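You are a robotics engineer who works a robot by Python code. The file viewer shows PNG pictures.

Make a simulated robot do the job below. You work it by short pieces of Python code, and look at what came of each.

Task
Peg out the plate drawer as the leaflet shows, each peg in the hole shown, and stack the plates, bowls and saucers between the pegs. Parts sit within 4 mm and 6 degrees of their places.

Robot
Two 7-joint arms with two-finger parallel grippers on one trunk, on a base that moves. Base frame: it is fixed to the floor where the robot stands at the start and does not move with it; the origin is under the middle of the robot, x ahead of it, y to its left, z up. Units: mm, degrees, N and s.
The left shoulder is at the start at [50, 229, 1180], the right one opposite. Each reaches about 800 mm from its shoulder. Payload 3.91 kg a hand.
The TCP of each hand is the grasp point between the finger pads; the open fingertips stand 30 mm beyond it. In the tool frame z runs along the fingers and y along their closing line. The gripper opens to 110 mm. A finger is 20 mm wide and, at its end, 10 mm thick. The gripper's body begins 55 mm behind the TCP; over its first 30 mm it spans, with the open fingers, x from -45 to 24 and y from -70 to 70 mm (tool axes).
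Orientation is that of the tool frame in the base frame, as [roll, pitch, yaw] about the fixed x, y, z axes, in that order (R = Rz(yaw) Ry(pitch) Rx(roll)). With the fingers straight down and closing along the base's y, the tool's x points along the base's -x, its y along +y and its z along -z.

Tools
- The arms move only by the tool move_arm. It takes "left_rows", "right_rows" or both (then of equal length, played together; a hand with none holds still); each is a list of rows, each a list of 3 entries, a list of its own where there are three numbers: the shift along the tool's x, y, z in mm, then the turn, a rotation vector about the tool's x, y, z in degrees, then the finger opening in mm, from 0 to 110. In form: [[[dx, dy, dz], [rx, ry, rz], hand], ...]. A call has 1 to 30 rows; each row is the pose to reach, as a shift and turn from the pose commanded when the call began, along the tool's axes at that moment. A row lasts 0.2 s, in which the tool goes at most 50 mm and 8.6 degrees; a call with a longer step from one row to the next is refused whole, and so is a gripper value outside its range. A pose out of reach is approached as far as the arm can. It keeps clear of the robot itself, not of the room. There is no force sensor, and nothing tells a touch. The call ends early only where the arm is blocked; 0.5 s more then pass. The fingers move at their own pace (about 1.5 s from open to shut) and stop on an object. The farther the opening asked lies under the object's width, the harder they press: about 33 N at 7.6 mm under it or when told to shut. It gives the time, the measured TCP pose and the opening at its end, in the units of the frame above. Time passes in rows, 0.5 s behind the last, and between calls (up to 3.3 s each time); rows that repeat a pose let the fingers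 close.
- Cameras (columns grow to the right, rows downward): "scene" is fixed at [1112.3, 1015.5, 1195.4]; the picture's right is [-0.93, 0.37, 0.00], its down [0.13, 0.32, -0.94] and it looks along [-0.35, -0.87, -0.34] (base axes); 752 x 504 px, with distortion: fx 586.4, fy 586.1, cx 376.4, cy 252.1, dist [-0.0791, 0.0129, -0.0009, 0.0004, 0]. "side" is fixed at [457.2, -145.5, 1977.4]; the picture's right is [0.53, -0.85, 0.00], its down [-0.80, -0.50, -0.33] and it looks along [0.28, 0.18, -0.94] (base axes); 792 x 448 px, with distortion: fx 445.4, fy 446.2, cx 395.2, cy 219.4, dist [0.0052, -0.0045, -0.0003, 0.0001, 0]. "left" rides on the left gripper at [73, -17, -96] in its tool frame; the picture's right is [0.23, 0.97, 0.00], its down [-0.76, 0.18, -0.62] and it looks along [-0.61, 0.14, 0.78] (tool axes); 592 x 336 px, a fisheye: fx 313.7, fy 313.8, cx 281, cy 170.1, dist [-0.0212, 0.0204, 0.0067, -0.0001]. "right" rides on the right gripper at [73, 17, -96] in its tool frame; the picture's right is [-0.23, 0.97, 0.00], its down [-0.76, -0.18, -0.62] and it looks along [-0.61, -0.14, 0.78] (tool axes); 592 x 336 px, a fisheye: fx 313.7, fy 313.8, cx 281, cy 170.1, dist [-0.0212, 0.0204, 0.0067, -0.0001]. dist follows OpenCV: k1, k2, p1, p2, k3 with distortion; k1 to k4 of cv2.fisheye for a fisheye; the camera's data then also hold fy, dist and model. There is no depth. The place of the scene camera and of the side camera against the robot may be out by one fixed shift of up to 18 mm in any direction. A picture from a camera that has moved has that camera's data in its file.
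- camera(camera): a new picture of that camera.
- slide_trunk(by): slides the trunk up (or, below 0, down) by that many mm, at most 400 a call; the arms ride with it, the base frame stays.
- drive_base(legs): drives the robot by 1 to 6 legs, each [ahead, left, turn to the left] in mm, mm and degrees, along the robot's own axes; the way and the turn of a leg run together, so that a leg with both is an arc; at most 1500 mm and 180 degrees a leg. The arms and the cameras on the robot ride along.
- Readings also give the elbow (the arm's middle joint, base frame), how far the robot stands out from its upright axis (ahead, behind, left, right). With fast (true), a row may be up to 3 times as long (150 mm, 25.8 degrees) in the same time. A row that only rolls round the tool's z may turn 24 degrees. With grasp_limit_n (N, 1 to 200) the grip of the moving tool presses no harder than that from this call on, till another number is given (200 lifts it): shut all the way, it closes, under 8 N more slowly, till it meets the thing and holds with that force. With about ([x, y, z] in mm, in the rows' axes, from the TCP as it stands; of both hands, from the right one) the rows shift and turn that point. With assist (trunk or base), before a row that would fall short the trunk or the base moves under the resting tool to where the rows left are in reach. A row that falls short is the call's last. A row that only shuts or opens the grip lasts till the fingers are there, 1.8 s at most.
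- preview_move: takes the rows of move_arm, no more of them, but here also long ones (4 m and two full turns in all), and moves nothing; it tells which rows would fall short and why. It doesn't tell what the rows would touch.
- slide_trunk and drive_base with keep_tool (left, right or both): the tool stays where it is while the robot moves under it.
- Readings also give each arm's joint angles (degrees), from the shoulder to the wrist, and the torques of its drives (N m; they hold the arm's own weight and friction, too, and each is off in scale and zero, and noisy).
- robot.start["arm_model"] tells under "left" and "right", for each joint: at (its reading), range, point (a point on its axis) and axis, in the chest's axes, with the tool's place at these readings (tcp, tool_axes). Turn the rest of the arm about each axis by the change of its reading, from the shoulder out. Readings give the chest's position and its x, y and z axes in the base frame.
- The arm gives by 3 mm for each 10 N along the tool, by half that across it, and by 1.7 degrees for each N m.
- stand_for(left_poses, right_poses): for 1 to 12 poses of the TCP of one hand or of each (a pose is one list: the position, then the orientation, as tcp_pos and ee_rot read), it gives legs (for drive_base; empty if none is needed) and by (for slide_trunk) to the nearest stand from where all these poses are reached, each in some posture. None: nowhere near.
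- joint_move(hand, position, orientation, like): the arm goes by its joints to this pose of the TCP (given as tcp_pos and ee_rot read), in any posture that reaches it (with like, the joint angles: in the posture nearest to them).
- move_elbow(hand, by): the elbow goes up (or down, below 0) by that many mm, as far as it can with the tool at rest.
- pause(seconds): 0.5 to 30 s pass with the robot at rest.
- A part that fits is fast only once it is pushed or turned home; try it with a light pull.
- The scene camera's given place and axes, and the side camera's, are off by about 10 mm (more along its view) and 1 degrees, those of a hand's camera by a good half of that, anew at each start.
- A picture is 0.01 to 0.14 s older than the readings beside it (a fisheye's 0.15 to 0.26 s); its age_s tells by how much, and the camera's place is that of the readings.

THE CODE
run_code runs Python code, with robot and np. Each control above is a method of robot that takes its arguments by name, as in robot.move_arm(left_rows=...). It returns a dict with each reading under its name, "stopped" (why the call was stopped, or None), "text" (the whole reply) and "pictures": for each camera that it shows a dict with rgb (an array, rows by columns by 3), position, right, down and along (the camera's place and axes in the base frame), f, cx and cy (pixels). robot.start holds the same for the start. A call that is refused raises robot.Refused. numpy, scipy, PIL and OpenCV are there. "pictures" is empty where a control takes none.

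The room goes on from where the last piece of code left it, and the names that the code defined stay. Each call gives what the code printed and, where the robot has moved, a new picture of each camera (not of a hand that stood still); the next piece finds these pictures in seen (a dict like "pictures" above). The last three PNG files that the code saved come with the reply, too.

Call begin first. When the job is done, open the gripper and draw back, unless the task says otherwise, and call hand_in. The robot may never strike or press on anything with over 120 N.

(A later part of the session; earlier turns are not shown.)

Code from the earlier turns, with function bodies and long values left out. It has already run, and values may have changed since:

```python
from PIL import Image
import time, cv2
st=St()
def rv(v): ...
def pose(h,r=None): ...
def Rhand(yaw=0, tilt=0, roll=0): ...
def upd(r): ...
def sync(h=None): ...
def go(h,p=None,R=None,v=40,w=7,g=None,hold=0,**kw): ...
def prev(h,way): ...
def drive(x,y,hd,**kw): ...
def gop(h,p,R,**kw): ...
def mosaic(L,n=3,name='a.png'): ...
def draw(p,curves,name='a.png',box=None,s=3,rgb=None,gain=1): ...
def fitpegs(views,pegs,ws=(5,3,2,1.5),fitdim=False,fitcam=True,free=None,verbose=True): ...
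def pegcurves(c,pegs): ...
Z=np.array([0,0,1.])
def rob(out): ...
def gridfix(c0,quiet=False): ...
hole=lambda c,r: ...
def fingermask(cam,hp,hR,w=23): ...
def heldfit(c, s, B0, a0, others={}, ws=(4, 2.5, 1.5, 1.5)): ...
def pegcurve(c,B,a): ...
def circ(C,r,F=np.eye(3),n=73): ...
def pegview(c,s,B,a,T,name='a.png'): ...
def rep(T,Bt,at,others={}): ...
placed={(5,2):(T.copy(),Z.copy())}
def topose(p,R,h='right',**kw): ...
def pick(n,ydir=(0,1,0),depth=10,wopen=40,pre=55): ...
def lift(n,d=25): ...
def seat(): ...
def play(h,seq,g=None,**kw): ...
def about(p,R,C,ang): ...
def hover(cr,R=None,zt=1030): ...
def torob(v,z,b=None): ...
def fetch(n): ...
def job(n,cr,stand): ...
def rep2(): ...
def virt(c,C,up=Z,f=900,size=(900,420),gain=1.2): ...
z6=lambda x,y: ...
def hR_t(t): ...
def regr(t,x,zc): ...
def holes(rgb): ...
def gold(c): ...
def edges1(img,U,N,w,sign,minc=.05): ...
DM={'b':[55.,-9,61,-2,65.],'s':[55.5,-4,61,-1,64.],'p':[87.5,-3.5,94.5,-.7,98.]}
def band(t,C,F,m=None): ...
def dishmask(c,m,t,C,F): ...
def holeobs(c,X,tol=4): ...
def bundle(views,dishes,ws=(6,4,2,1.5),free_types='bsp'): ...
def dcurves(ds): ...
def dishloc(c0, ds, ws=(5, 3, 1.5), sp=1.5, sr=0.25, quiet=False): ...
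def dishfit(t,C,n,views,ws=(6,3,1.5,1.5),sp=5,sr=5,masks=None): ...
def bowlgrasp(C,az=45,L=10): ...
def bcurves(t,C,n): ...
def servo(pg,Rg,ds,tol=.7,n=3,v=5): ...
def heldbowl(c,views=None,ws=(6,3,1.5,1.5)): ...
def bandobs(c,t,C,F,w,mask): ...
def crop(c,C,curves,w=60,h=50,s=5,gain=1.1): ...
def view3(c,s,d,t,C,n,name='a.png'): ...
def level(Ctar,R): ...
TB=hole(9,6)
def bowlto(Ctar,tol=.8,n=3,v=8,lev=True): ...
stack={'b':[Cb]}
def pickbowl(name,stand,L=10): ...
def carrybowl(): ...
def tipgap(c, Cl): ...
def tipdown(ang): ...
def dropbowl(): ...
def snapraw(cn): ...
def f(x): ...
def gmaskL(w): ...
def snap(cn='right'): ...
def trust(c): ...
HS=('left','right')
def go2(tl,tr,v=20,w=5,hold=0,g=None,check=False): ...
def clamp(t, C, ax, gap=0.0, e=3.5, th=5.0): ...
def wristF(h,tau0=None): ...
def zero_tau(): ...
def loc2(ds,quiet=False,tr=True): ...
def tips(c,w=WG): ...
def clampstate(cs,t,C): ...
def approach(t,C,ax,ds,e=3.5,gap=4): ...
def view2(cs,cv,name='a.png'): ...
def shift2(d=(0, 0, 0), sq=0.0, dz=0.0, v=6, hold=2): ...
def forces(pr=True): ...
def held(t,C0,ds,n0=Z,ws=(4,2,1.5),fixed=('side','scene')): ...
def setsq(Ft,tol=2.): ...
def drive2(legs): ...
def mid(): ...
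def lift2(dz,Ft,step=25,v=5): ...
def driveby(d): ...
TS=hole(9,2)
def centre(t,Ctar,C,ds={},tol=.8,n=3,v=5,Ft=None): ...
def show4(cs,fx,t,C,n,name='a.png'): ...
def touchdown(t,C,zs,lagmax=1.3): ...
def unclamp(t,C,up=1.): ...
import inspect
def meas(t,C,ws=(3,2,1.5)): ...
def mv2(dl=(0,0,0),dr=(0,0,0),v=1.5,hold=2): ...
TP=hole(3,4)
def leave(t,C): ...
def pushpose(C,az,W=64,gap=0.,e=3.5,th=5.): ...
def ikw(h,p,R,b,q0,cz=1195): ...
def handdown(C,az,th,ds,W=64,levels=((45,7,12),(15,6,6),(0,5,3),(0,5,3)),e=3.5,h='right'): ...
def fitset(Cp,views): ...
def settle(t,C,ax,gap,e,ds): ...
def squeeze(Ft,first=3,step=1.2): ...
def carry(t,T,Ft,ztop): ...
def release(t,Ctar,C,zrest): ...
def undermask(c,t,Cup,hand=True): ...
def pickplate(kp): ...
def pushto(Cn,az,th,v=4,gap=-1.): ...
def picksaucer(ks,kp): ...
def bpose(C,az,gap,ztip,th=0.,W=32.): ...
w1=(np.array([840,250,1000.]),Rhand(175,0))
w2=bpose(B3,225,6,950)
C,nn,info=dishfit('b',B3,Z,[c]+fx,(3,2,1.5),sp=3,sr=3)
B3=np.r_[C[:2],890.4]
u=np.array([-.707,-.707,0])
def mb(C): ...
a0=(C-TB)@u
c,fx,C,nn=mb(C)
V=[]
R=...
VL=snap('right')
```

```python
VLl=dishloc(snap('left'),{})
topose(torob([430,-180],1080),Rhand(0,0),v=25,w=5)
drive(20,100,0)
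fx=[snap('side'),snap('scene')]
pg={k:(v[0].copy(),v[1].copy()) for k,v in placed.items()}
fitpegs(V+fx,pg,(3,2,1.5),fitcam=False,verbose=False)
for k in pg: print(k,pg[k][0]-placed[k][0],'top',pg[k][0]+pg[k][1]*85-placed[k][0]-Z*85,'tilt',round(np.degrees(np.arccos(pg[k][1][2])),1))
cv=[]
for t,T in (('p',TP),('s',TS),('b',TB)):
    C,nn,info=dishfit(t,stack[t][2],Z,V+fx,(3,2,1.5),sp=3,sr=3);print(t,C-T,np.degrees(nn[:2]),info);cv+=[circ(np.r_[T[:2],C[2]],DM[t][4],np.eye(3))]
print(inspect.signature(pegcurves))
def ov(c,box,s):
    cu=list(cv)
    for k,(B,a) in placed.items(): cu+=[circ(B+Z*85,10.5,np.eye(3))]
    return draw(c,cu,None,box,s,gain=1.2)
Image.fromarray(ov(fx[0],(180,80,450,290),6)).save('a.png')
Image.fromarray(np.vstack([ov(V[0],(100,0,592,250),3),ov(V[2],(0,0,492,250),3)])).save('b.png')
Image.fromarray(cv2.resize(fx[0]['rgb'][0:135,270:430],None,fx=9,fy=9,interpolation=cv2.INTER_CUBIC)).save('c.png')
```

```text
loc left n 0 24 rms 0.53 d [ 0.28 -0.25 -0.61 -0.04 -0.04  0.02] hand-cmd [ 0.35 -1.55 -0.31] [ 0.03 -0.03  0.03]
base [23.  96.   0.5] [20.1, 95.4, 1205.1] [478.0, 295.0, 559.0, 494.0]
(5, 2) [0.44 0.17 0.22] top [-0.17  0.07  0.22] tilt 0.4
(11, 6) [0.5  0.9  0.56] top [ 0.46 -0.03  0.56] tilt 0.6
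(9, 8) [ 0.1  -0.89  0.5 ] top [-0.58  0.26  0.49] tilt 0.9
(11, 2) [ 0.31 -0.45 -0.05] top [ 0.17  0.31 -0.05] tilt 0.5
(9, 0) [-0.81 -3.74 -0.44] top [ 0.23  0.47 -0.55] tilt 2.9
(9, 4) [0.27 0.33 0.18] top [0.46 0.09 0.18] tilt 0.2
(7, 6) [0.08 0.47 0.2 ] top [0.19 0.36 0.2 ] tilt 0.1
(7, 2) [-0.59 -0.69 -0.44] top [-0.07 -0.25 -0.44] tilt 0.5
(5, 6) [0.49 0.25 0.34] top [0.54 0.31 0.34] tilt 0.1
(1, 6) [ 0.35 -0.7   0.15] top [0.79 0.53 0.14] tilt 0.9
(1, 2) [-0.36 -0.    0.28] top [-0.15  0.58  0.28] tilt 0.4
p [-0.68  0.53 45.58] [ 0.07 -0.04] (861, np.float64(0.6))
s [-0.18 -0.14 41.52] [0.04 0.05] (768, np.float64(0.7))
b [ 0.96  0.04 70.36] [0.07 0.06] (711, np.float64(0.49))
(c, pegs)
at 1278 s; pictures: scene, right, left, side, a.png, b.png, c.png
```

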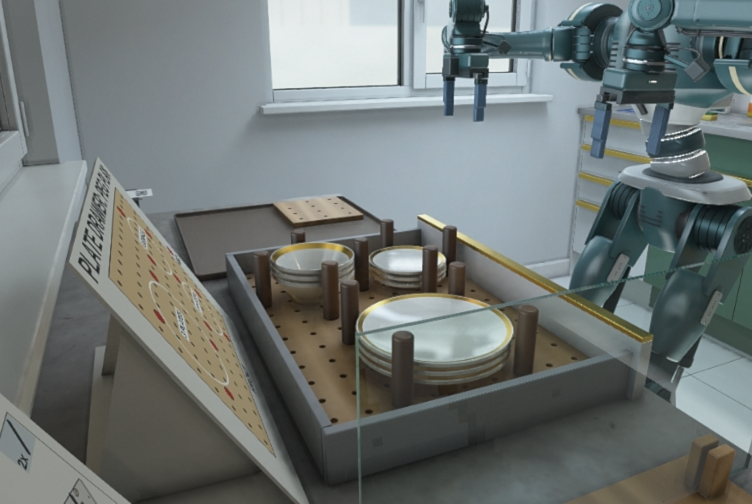

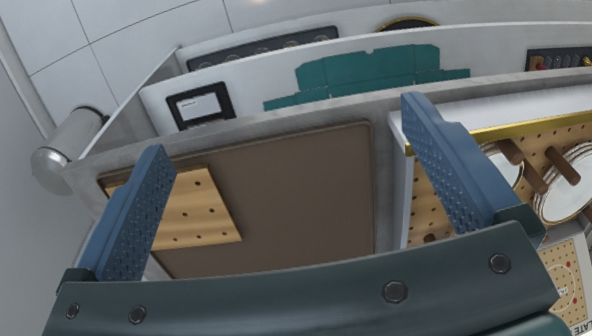

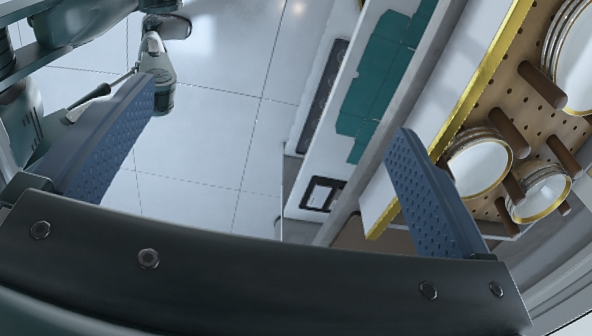

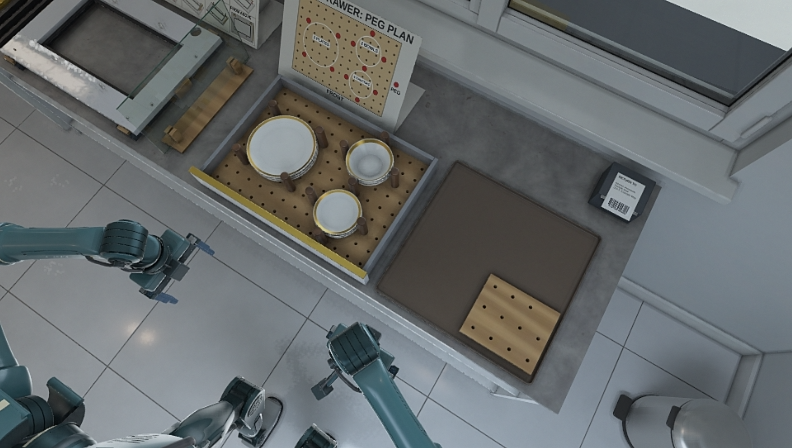

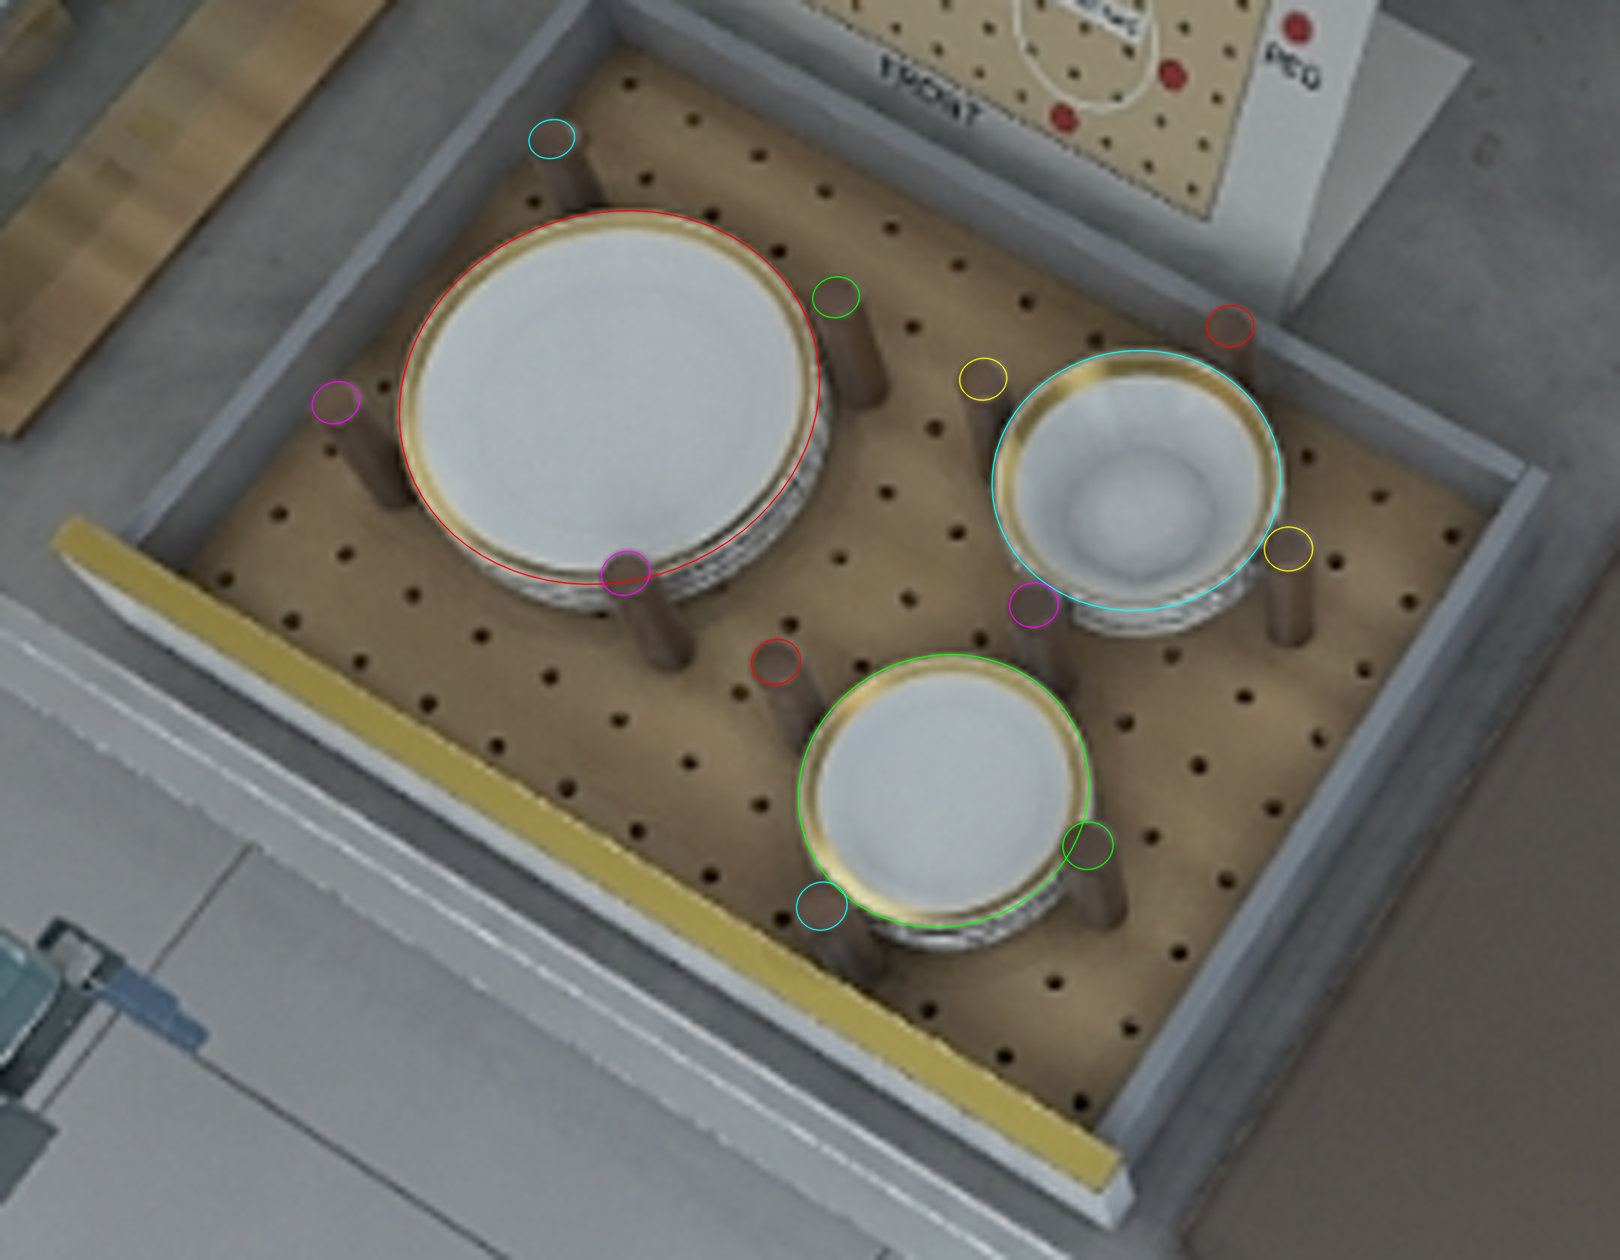

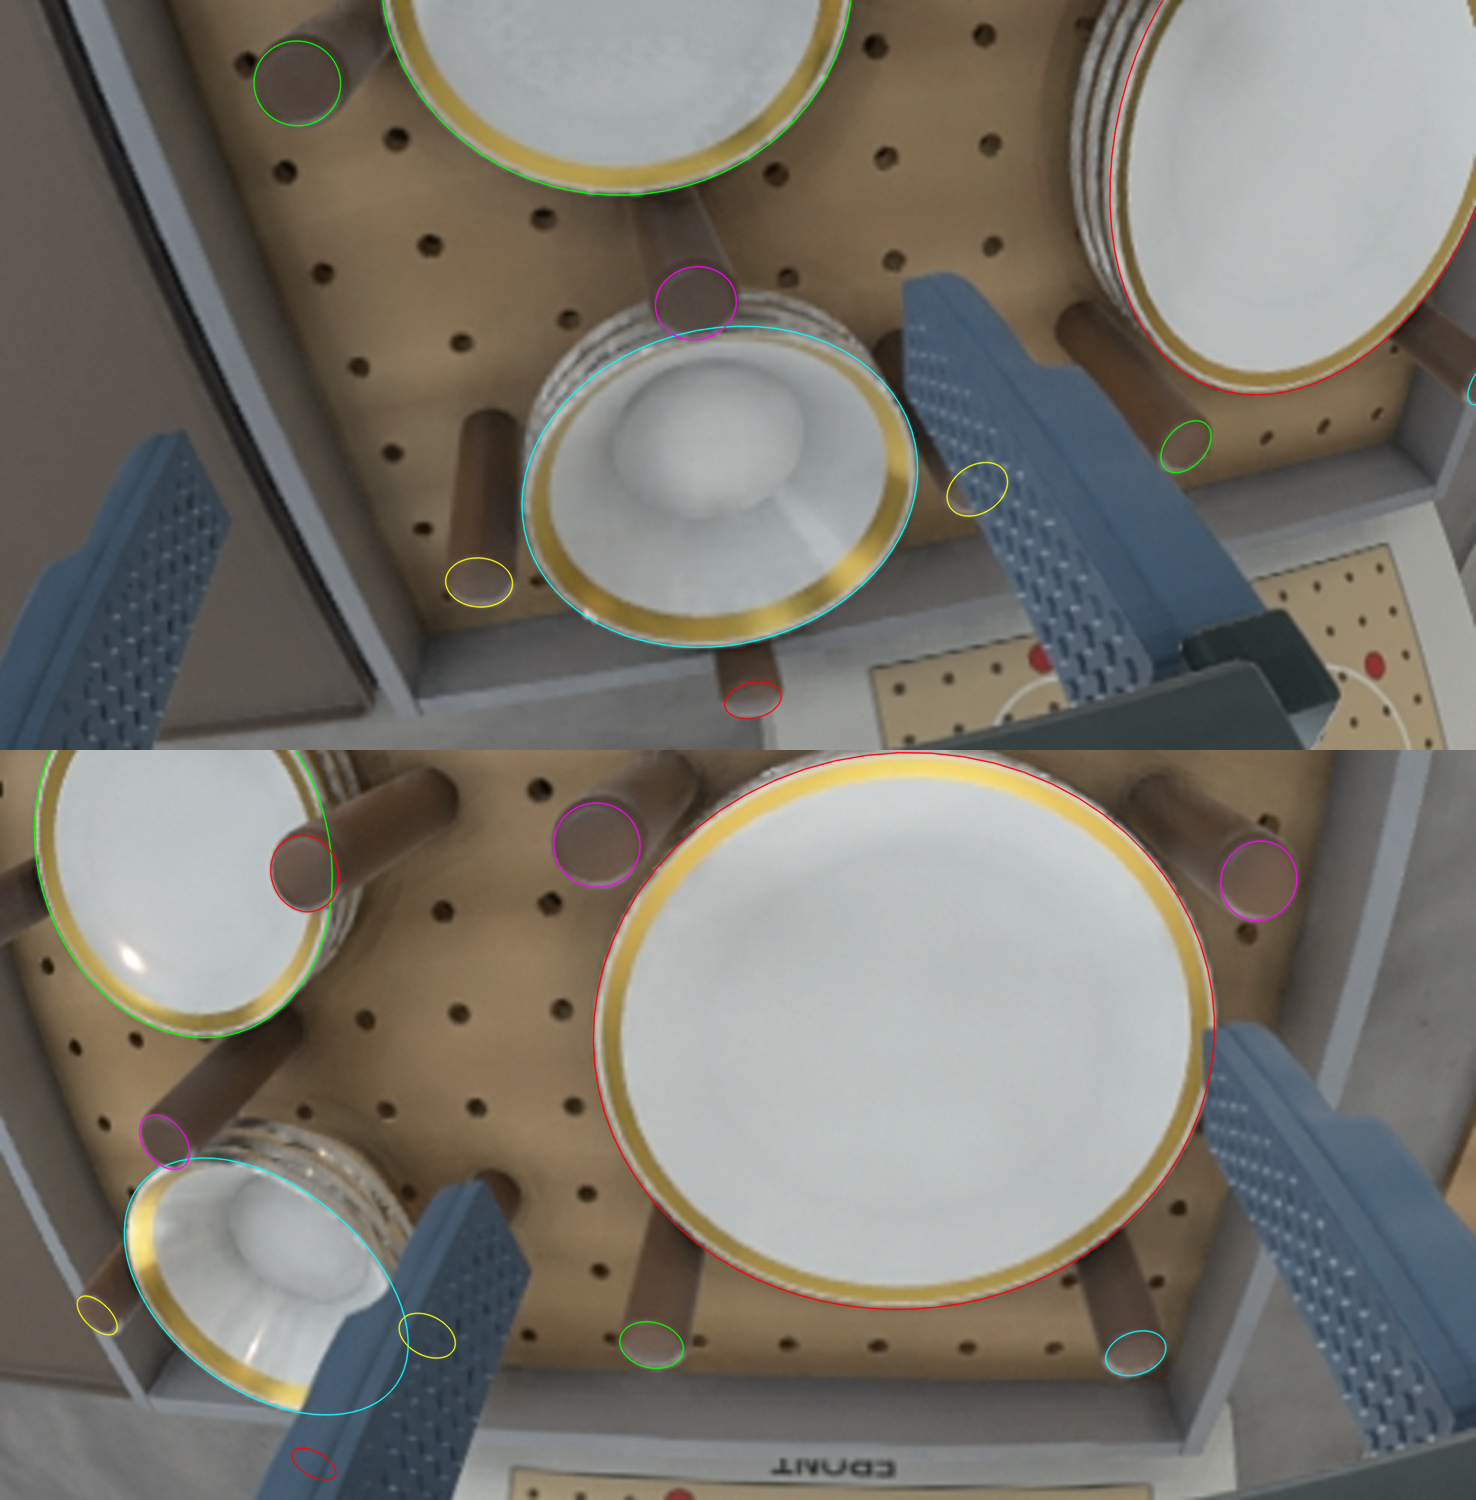

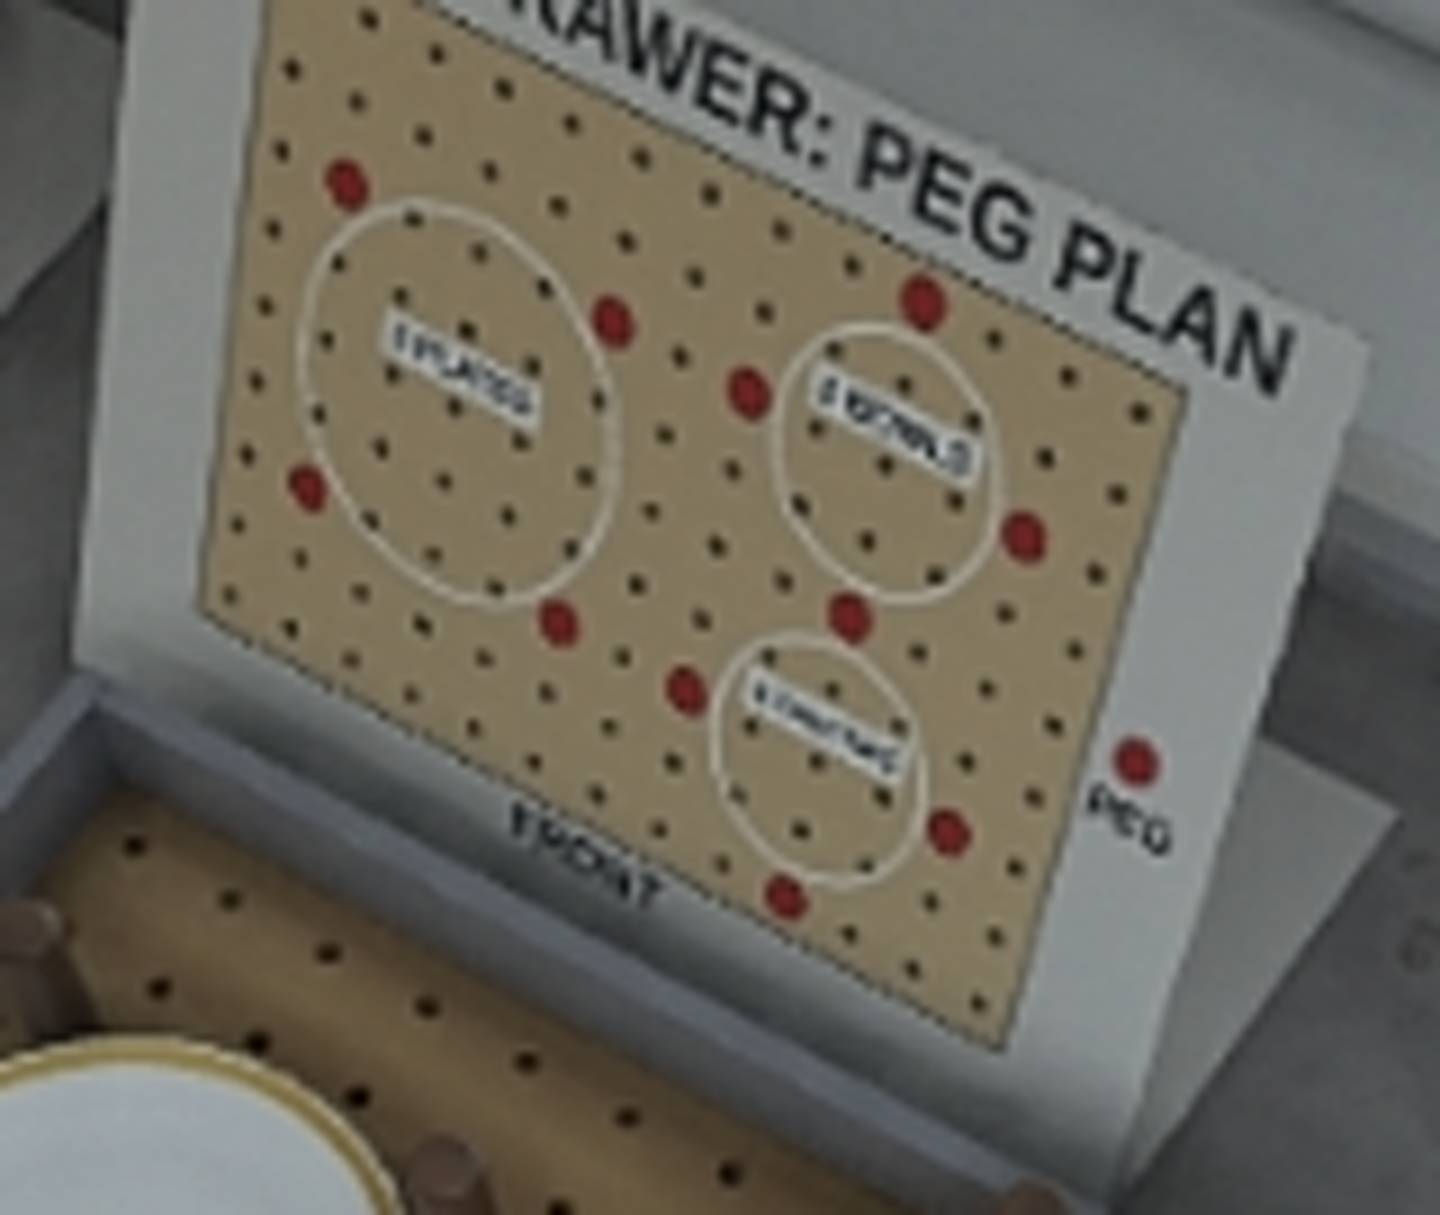

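```python
drive(120,200,0)
topose([650,260,990],Rhand(-90,0),h='left',v=20,hold=3);c1=dishloc(snap('left'),{})
topose([600,420,1060],Rhand(-90,0),h='left',v=25)
topose([690,110,1000],Rhand(0,0),v=20,hold=3);c2=dishloc(snap('right'),{})
topose([690,170,1000],Rhand(0,0),v=20,hold=3);c3=dishloc(snap('right'),{})
k=(9,0);B=placed[k][0]
def pv(c):
    cu=[circ(B+Z*z,12,np.eye(3)) for z in (0,83)]
    return np.vstack([crop(c,B+Z*45,[],60,55,5,gain=1.5),crop(c,B+Z*45,cu,60,55,5,gain=1.5)])
Image.fromarray(np.hstack([pv(c) for c in (c1,c2,c3)])).save('a.png')
pg={k:(B.copy(),Z.astype(float))};c1b=dict(c1);c1b.pop('g')
fitpegs([c1b,c2,c3]+fx,pg,(3,2,1.5),fitcam=False,verbose=False)
print(pg[k][0]-B,pg[k][0]+pg[k][1]*85-B-Z*85,np.degrees(np.arccos(pg[k][1][2])))
```

```text
base [117.5 198.    0.7] [113.4, 197.3, 1204.6] [477.0, 295.0, 558.0, 494.0]
loc left n 0 21 rms 0.65 d [ 0.62 -0.96 -0.96 -0.07 -0.    0.01] hand-cmd [ 1.03  0.14 -1.35] [-0.06  0.1   0.12]
loc right n 0 24 rms 0.58 d [-0.28  0.03  0.04 -0.05  0.08 -0.05] hand-cmd [ 2.84 -0.86 -0.84] [-0.22 -0.07  0.08]
loc right n 0 24 rms 0.62 d [ 0.8   0.12 -0.88 -0.02  0.02 -0.07] hand-cmd [-1.   -1.51 -0.16] [-0.03  0.38  0.03]
[0.6  1.22 0.26] [ 0.4  -0.26  0.25] 1.0042791768241355
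at 1289 s; pictures: scene, right, left, side, a.png
```

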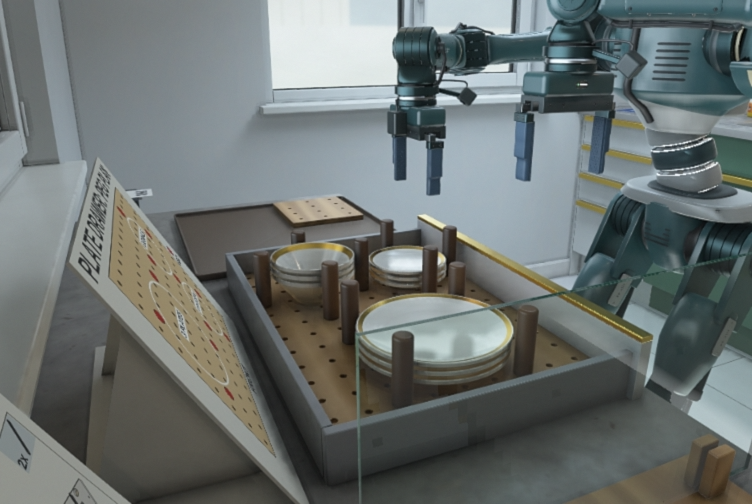

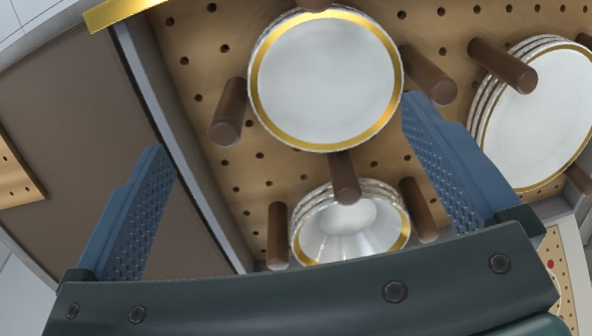

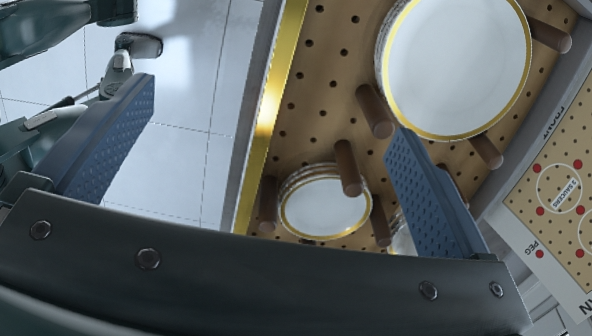

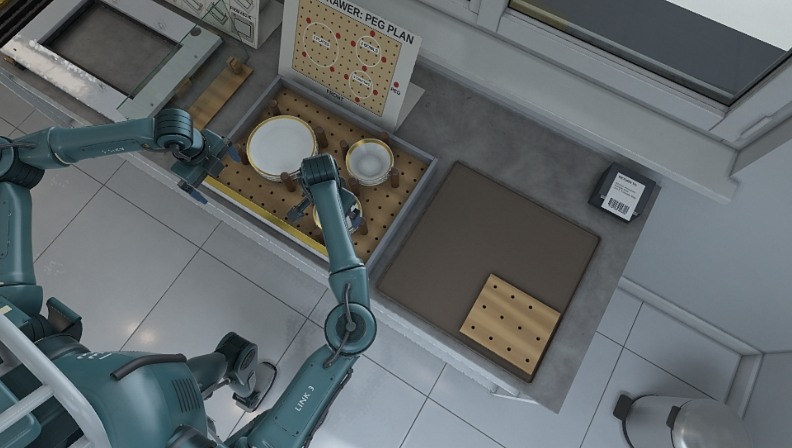

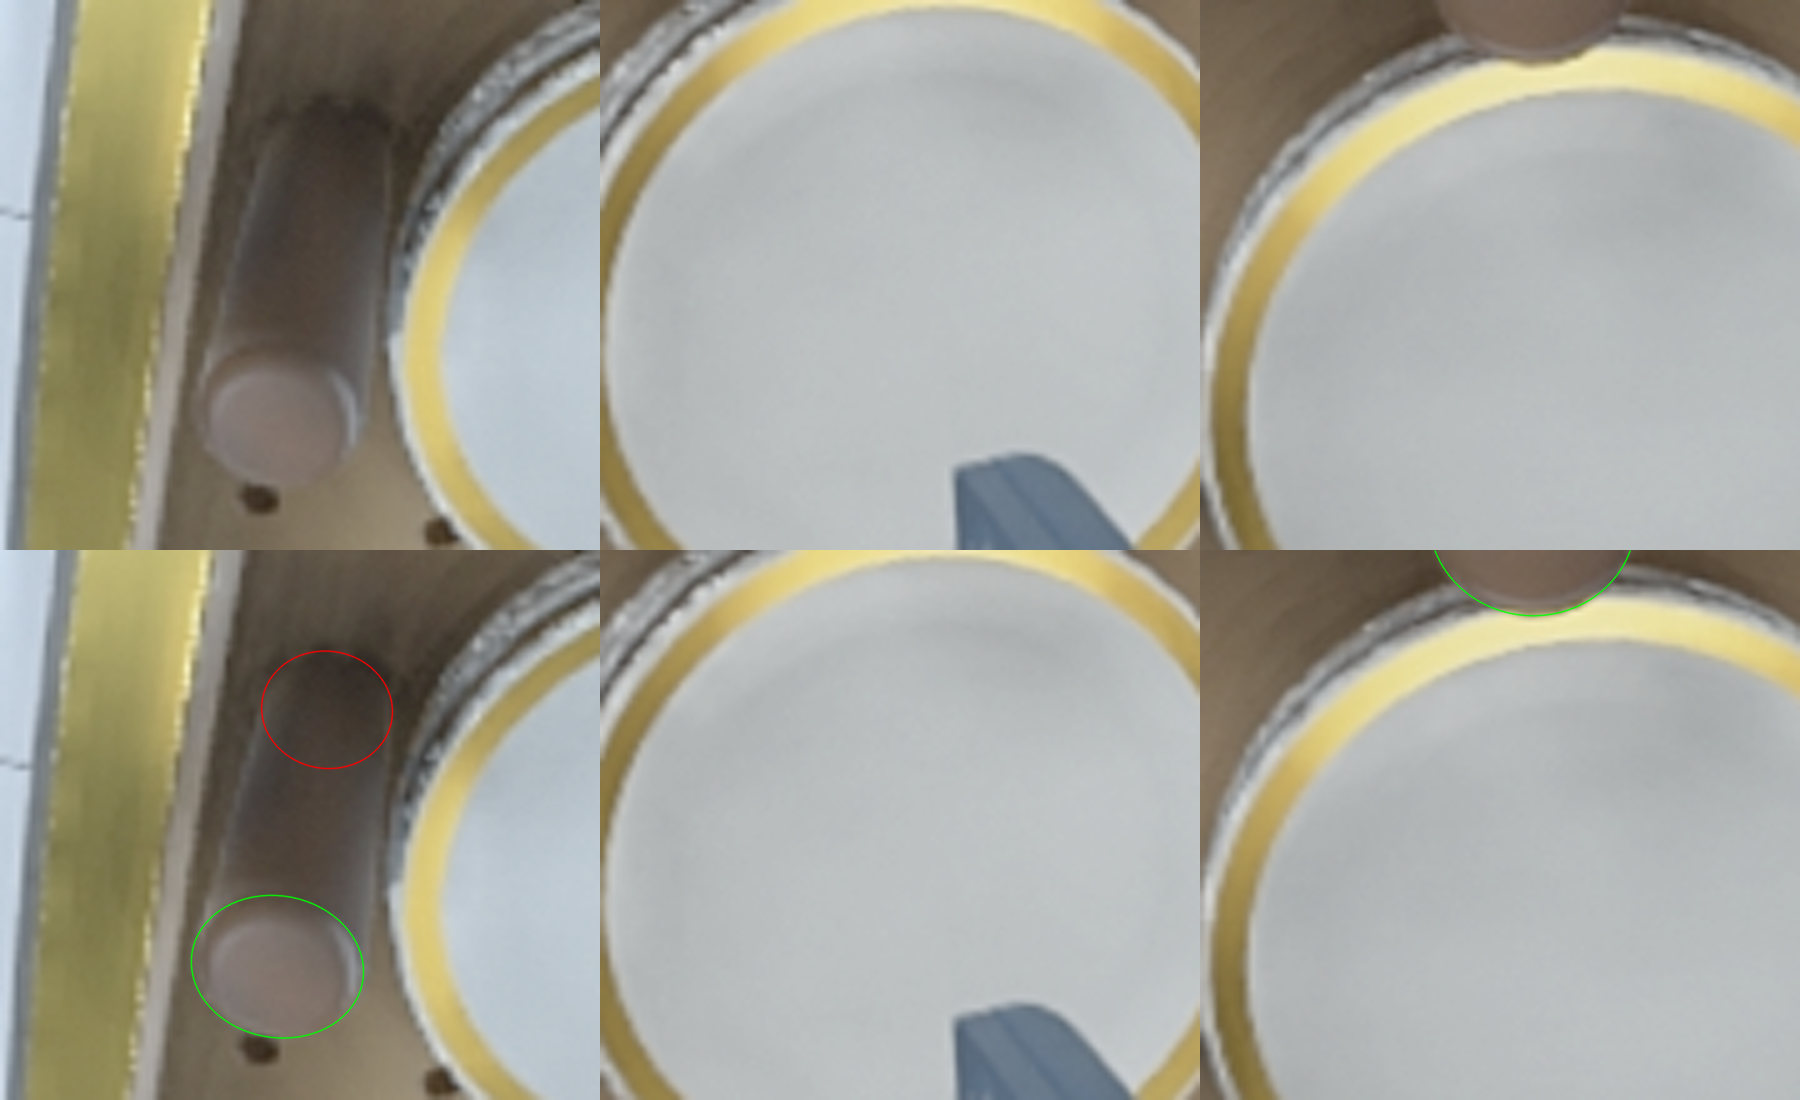

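```python
topose([600,60,1080],Rhand(0,0),v=25)
drive(-20,100,0)
upd(robot.pause(seconds=5))
fx=[snap('side'),snap('scene')]
for t,T in (('p',TP),('s',TS),('b',TB)):
    C,nn,info=dishfit(t,stack[t][2],Z,fx,(3,2,1.5),sp=3,sr=3);print(t,C-T,np.degrees(nn[:2]),info)
print([ (h,pose(h)[0],st.r[h+'_grip_width']) for h in HS])
```

```text
base [-22.4 102.3   0.4] [-24.6, 98.4, 1203.7] [559.0, 295.0, 499.0, 449.0]
p [-0.87  0.31 45.37] [ 0.03 -0.03] (369, np.float64(0.66))
s [ 0.22  0.03 40.82] [0.72 1.19] (328, np.float64(0.72))
b [ 0.67 -0.27 70.21] [-0.18  0.2 ] (299, np.float64(0.56))
[('left', array([ 460.9,  321.7, 1059. ]), 110.0), ('right', array([ 462.7,  -34.4, 1080. ]), 110.0)]
at 1298 s; pictures: scene, right, left, side
```

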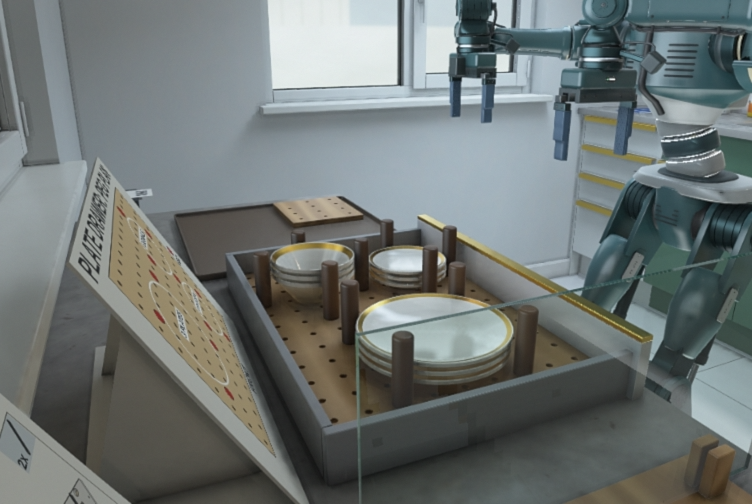

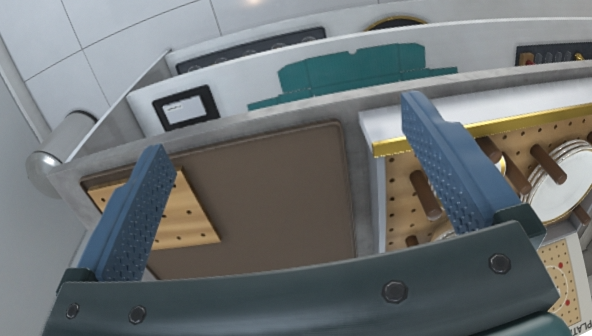

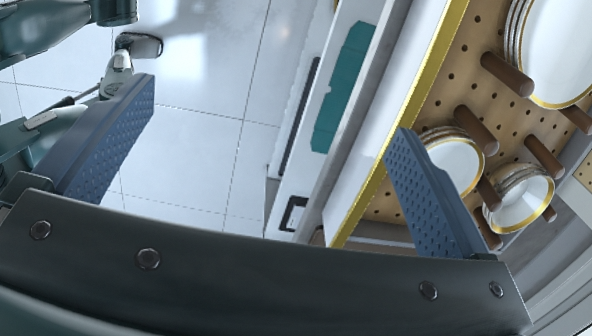

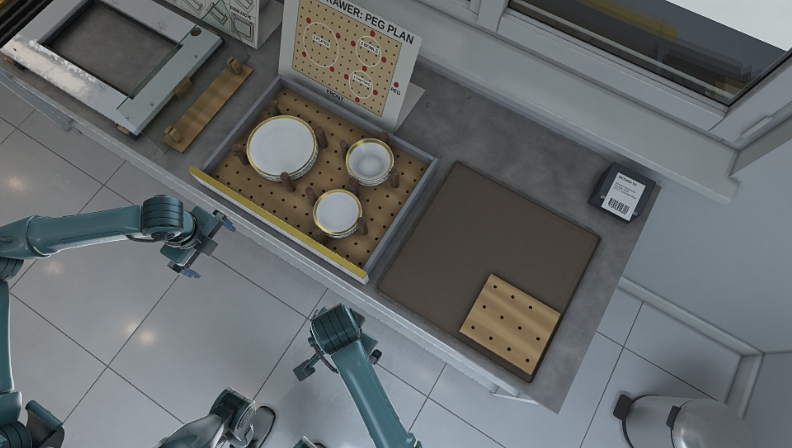

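Request:
hand_in()

```text
Handed in.
```

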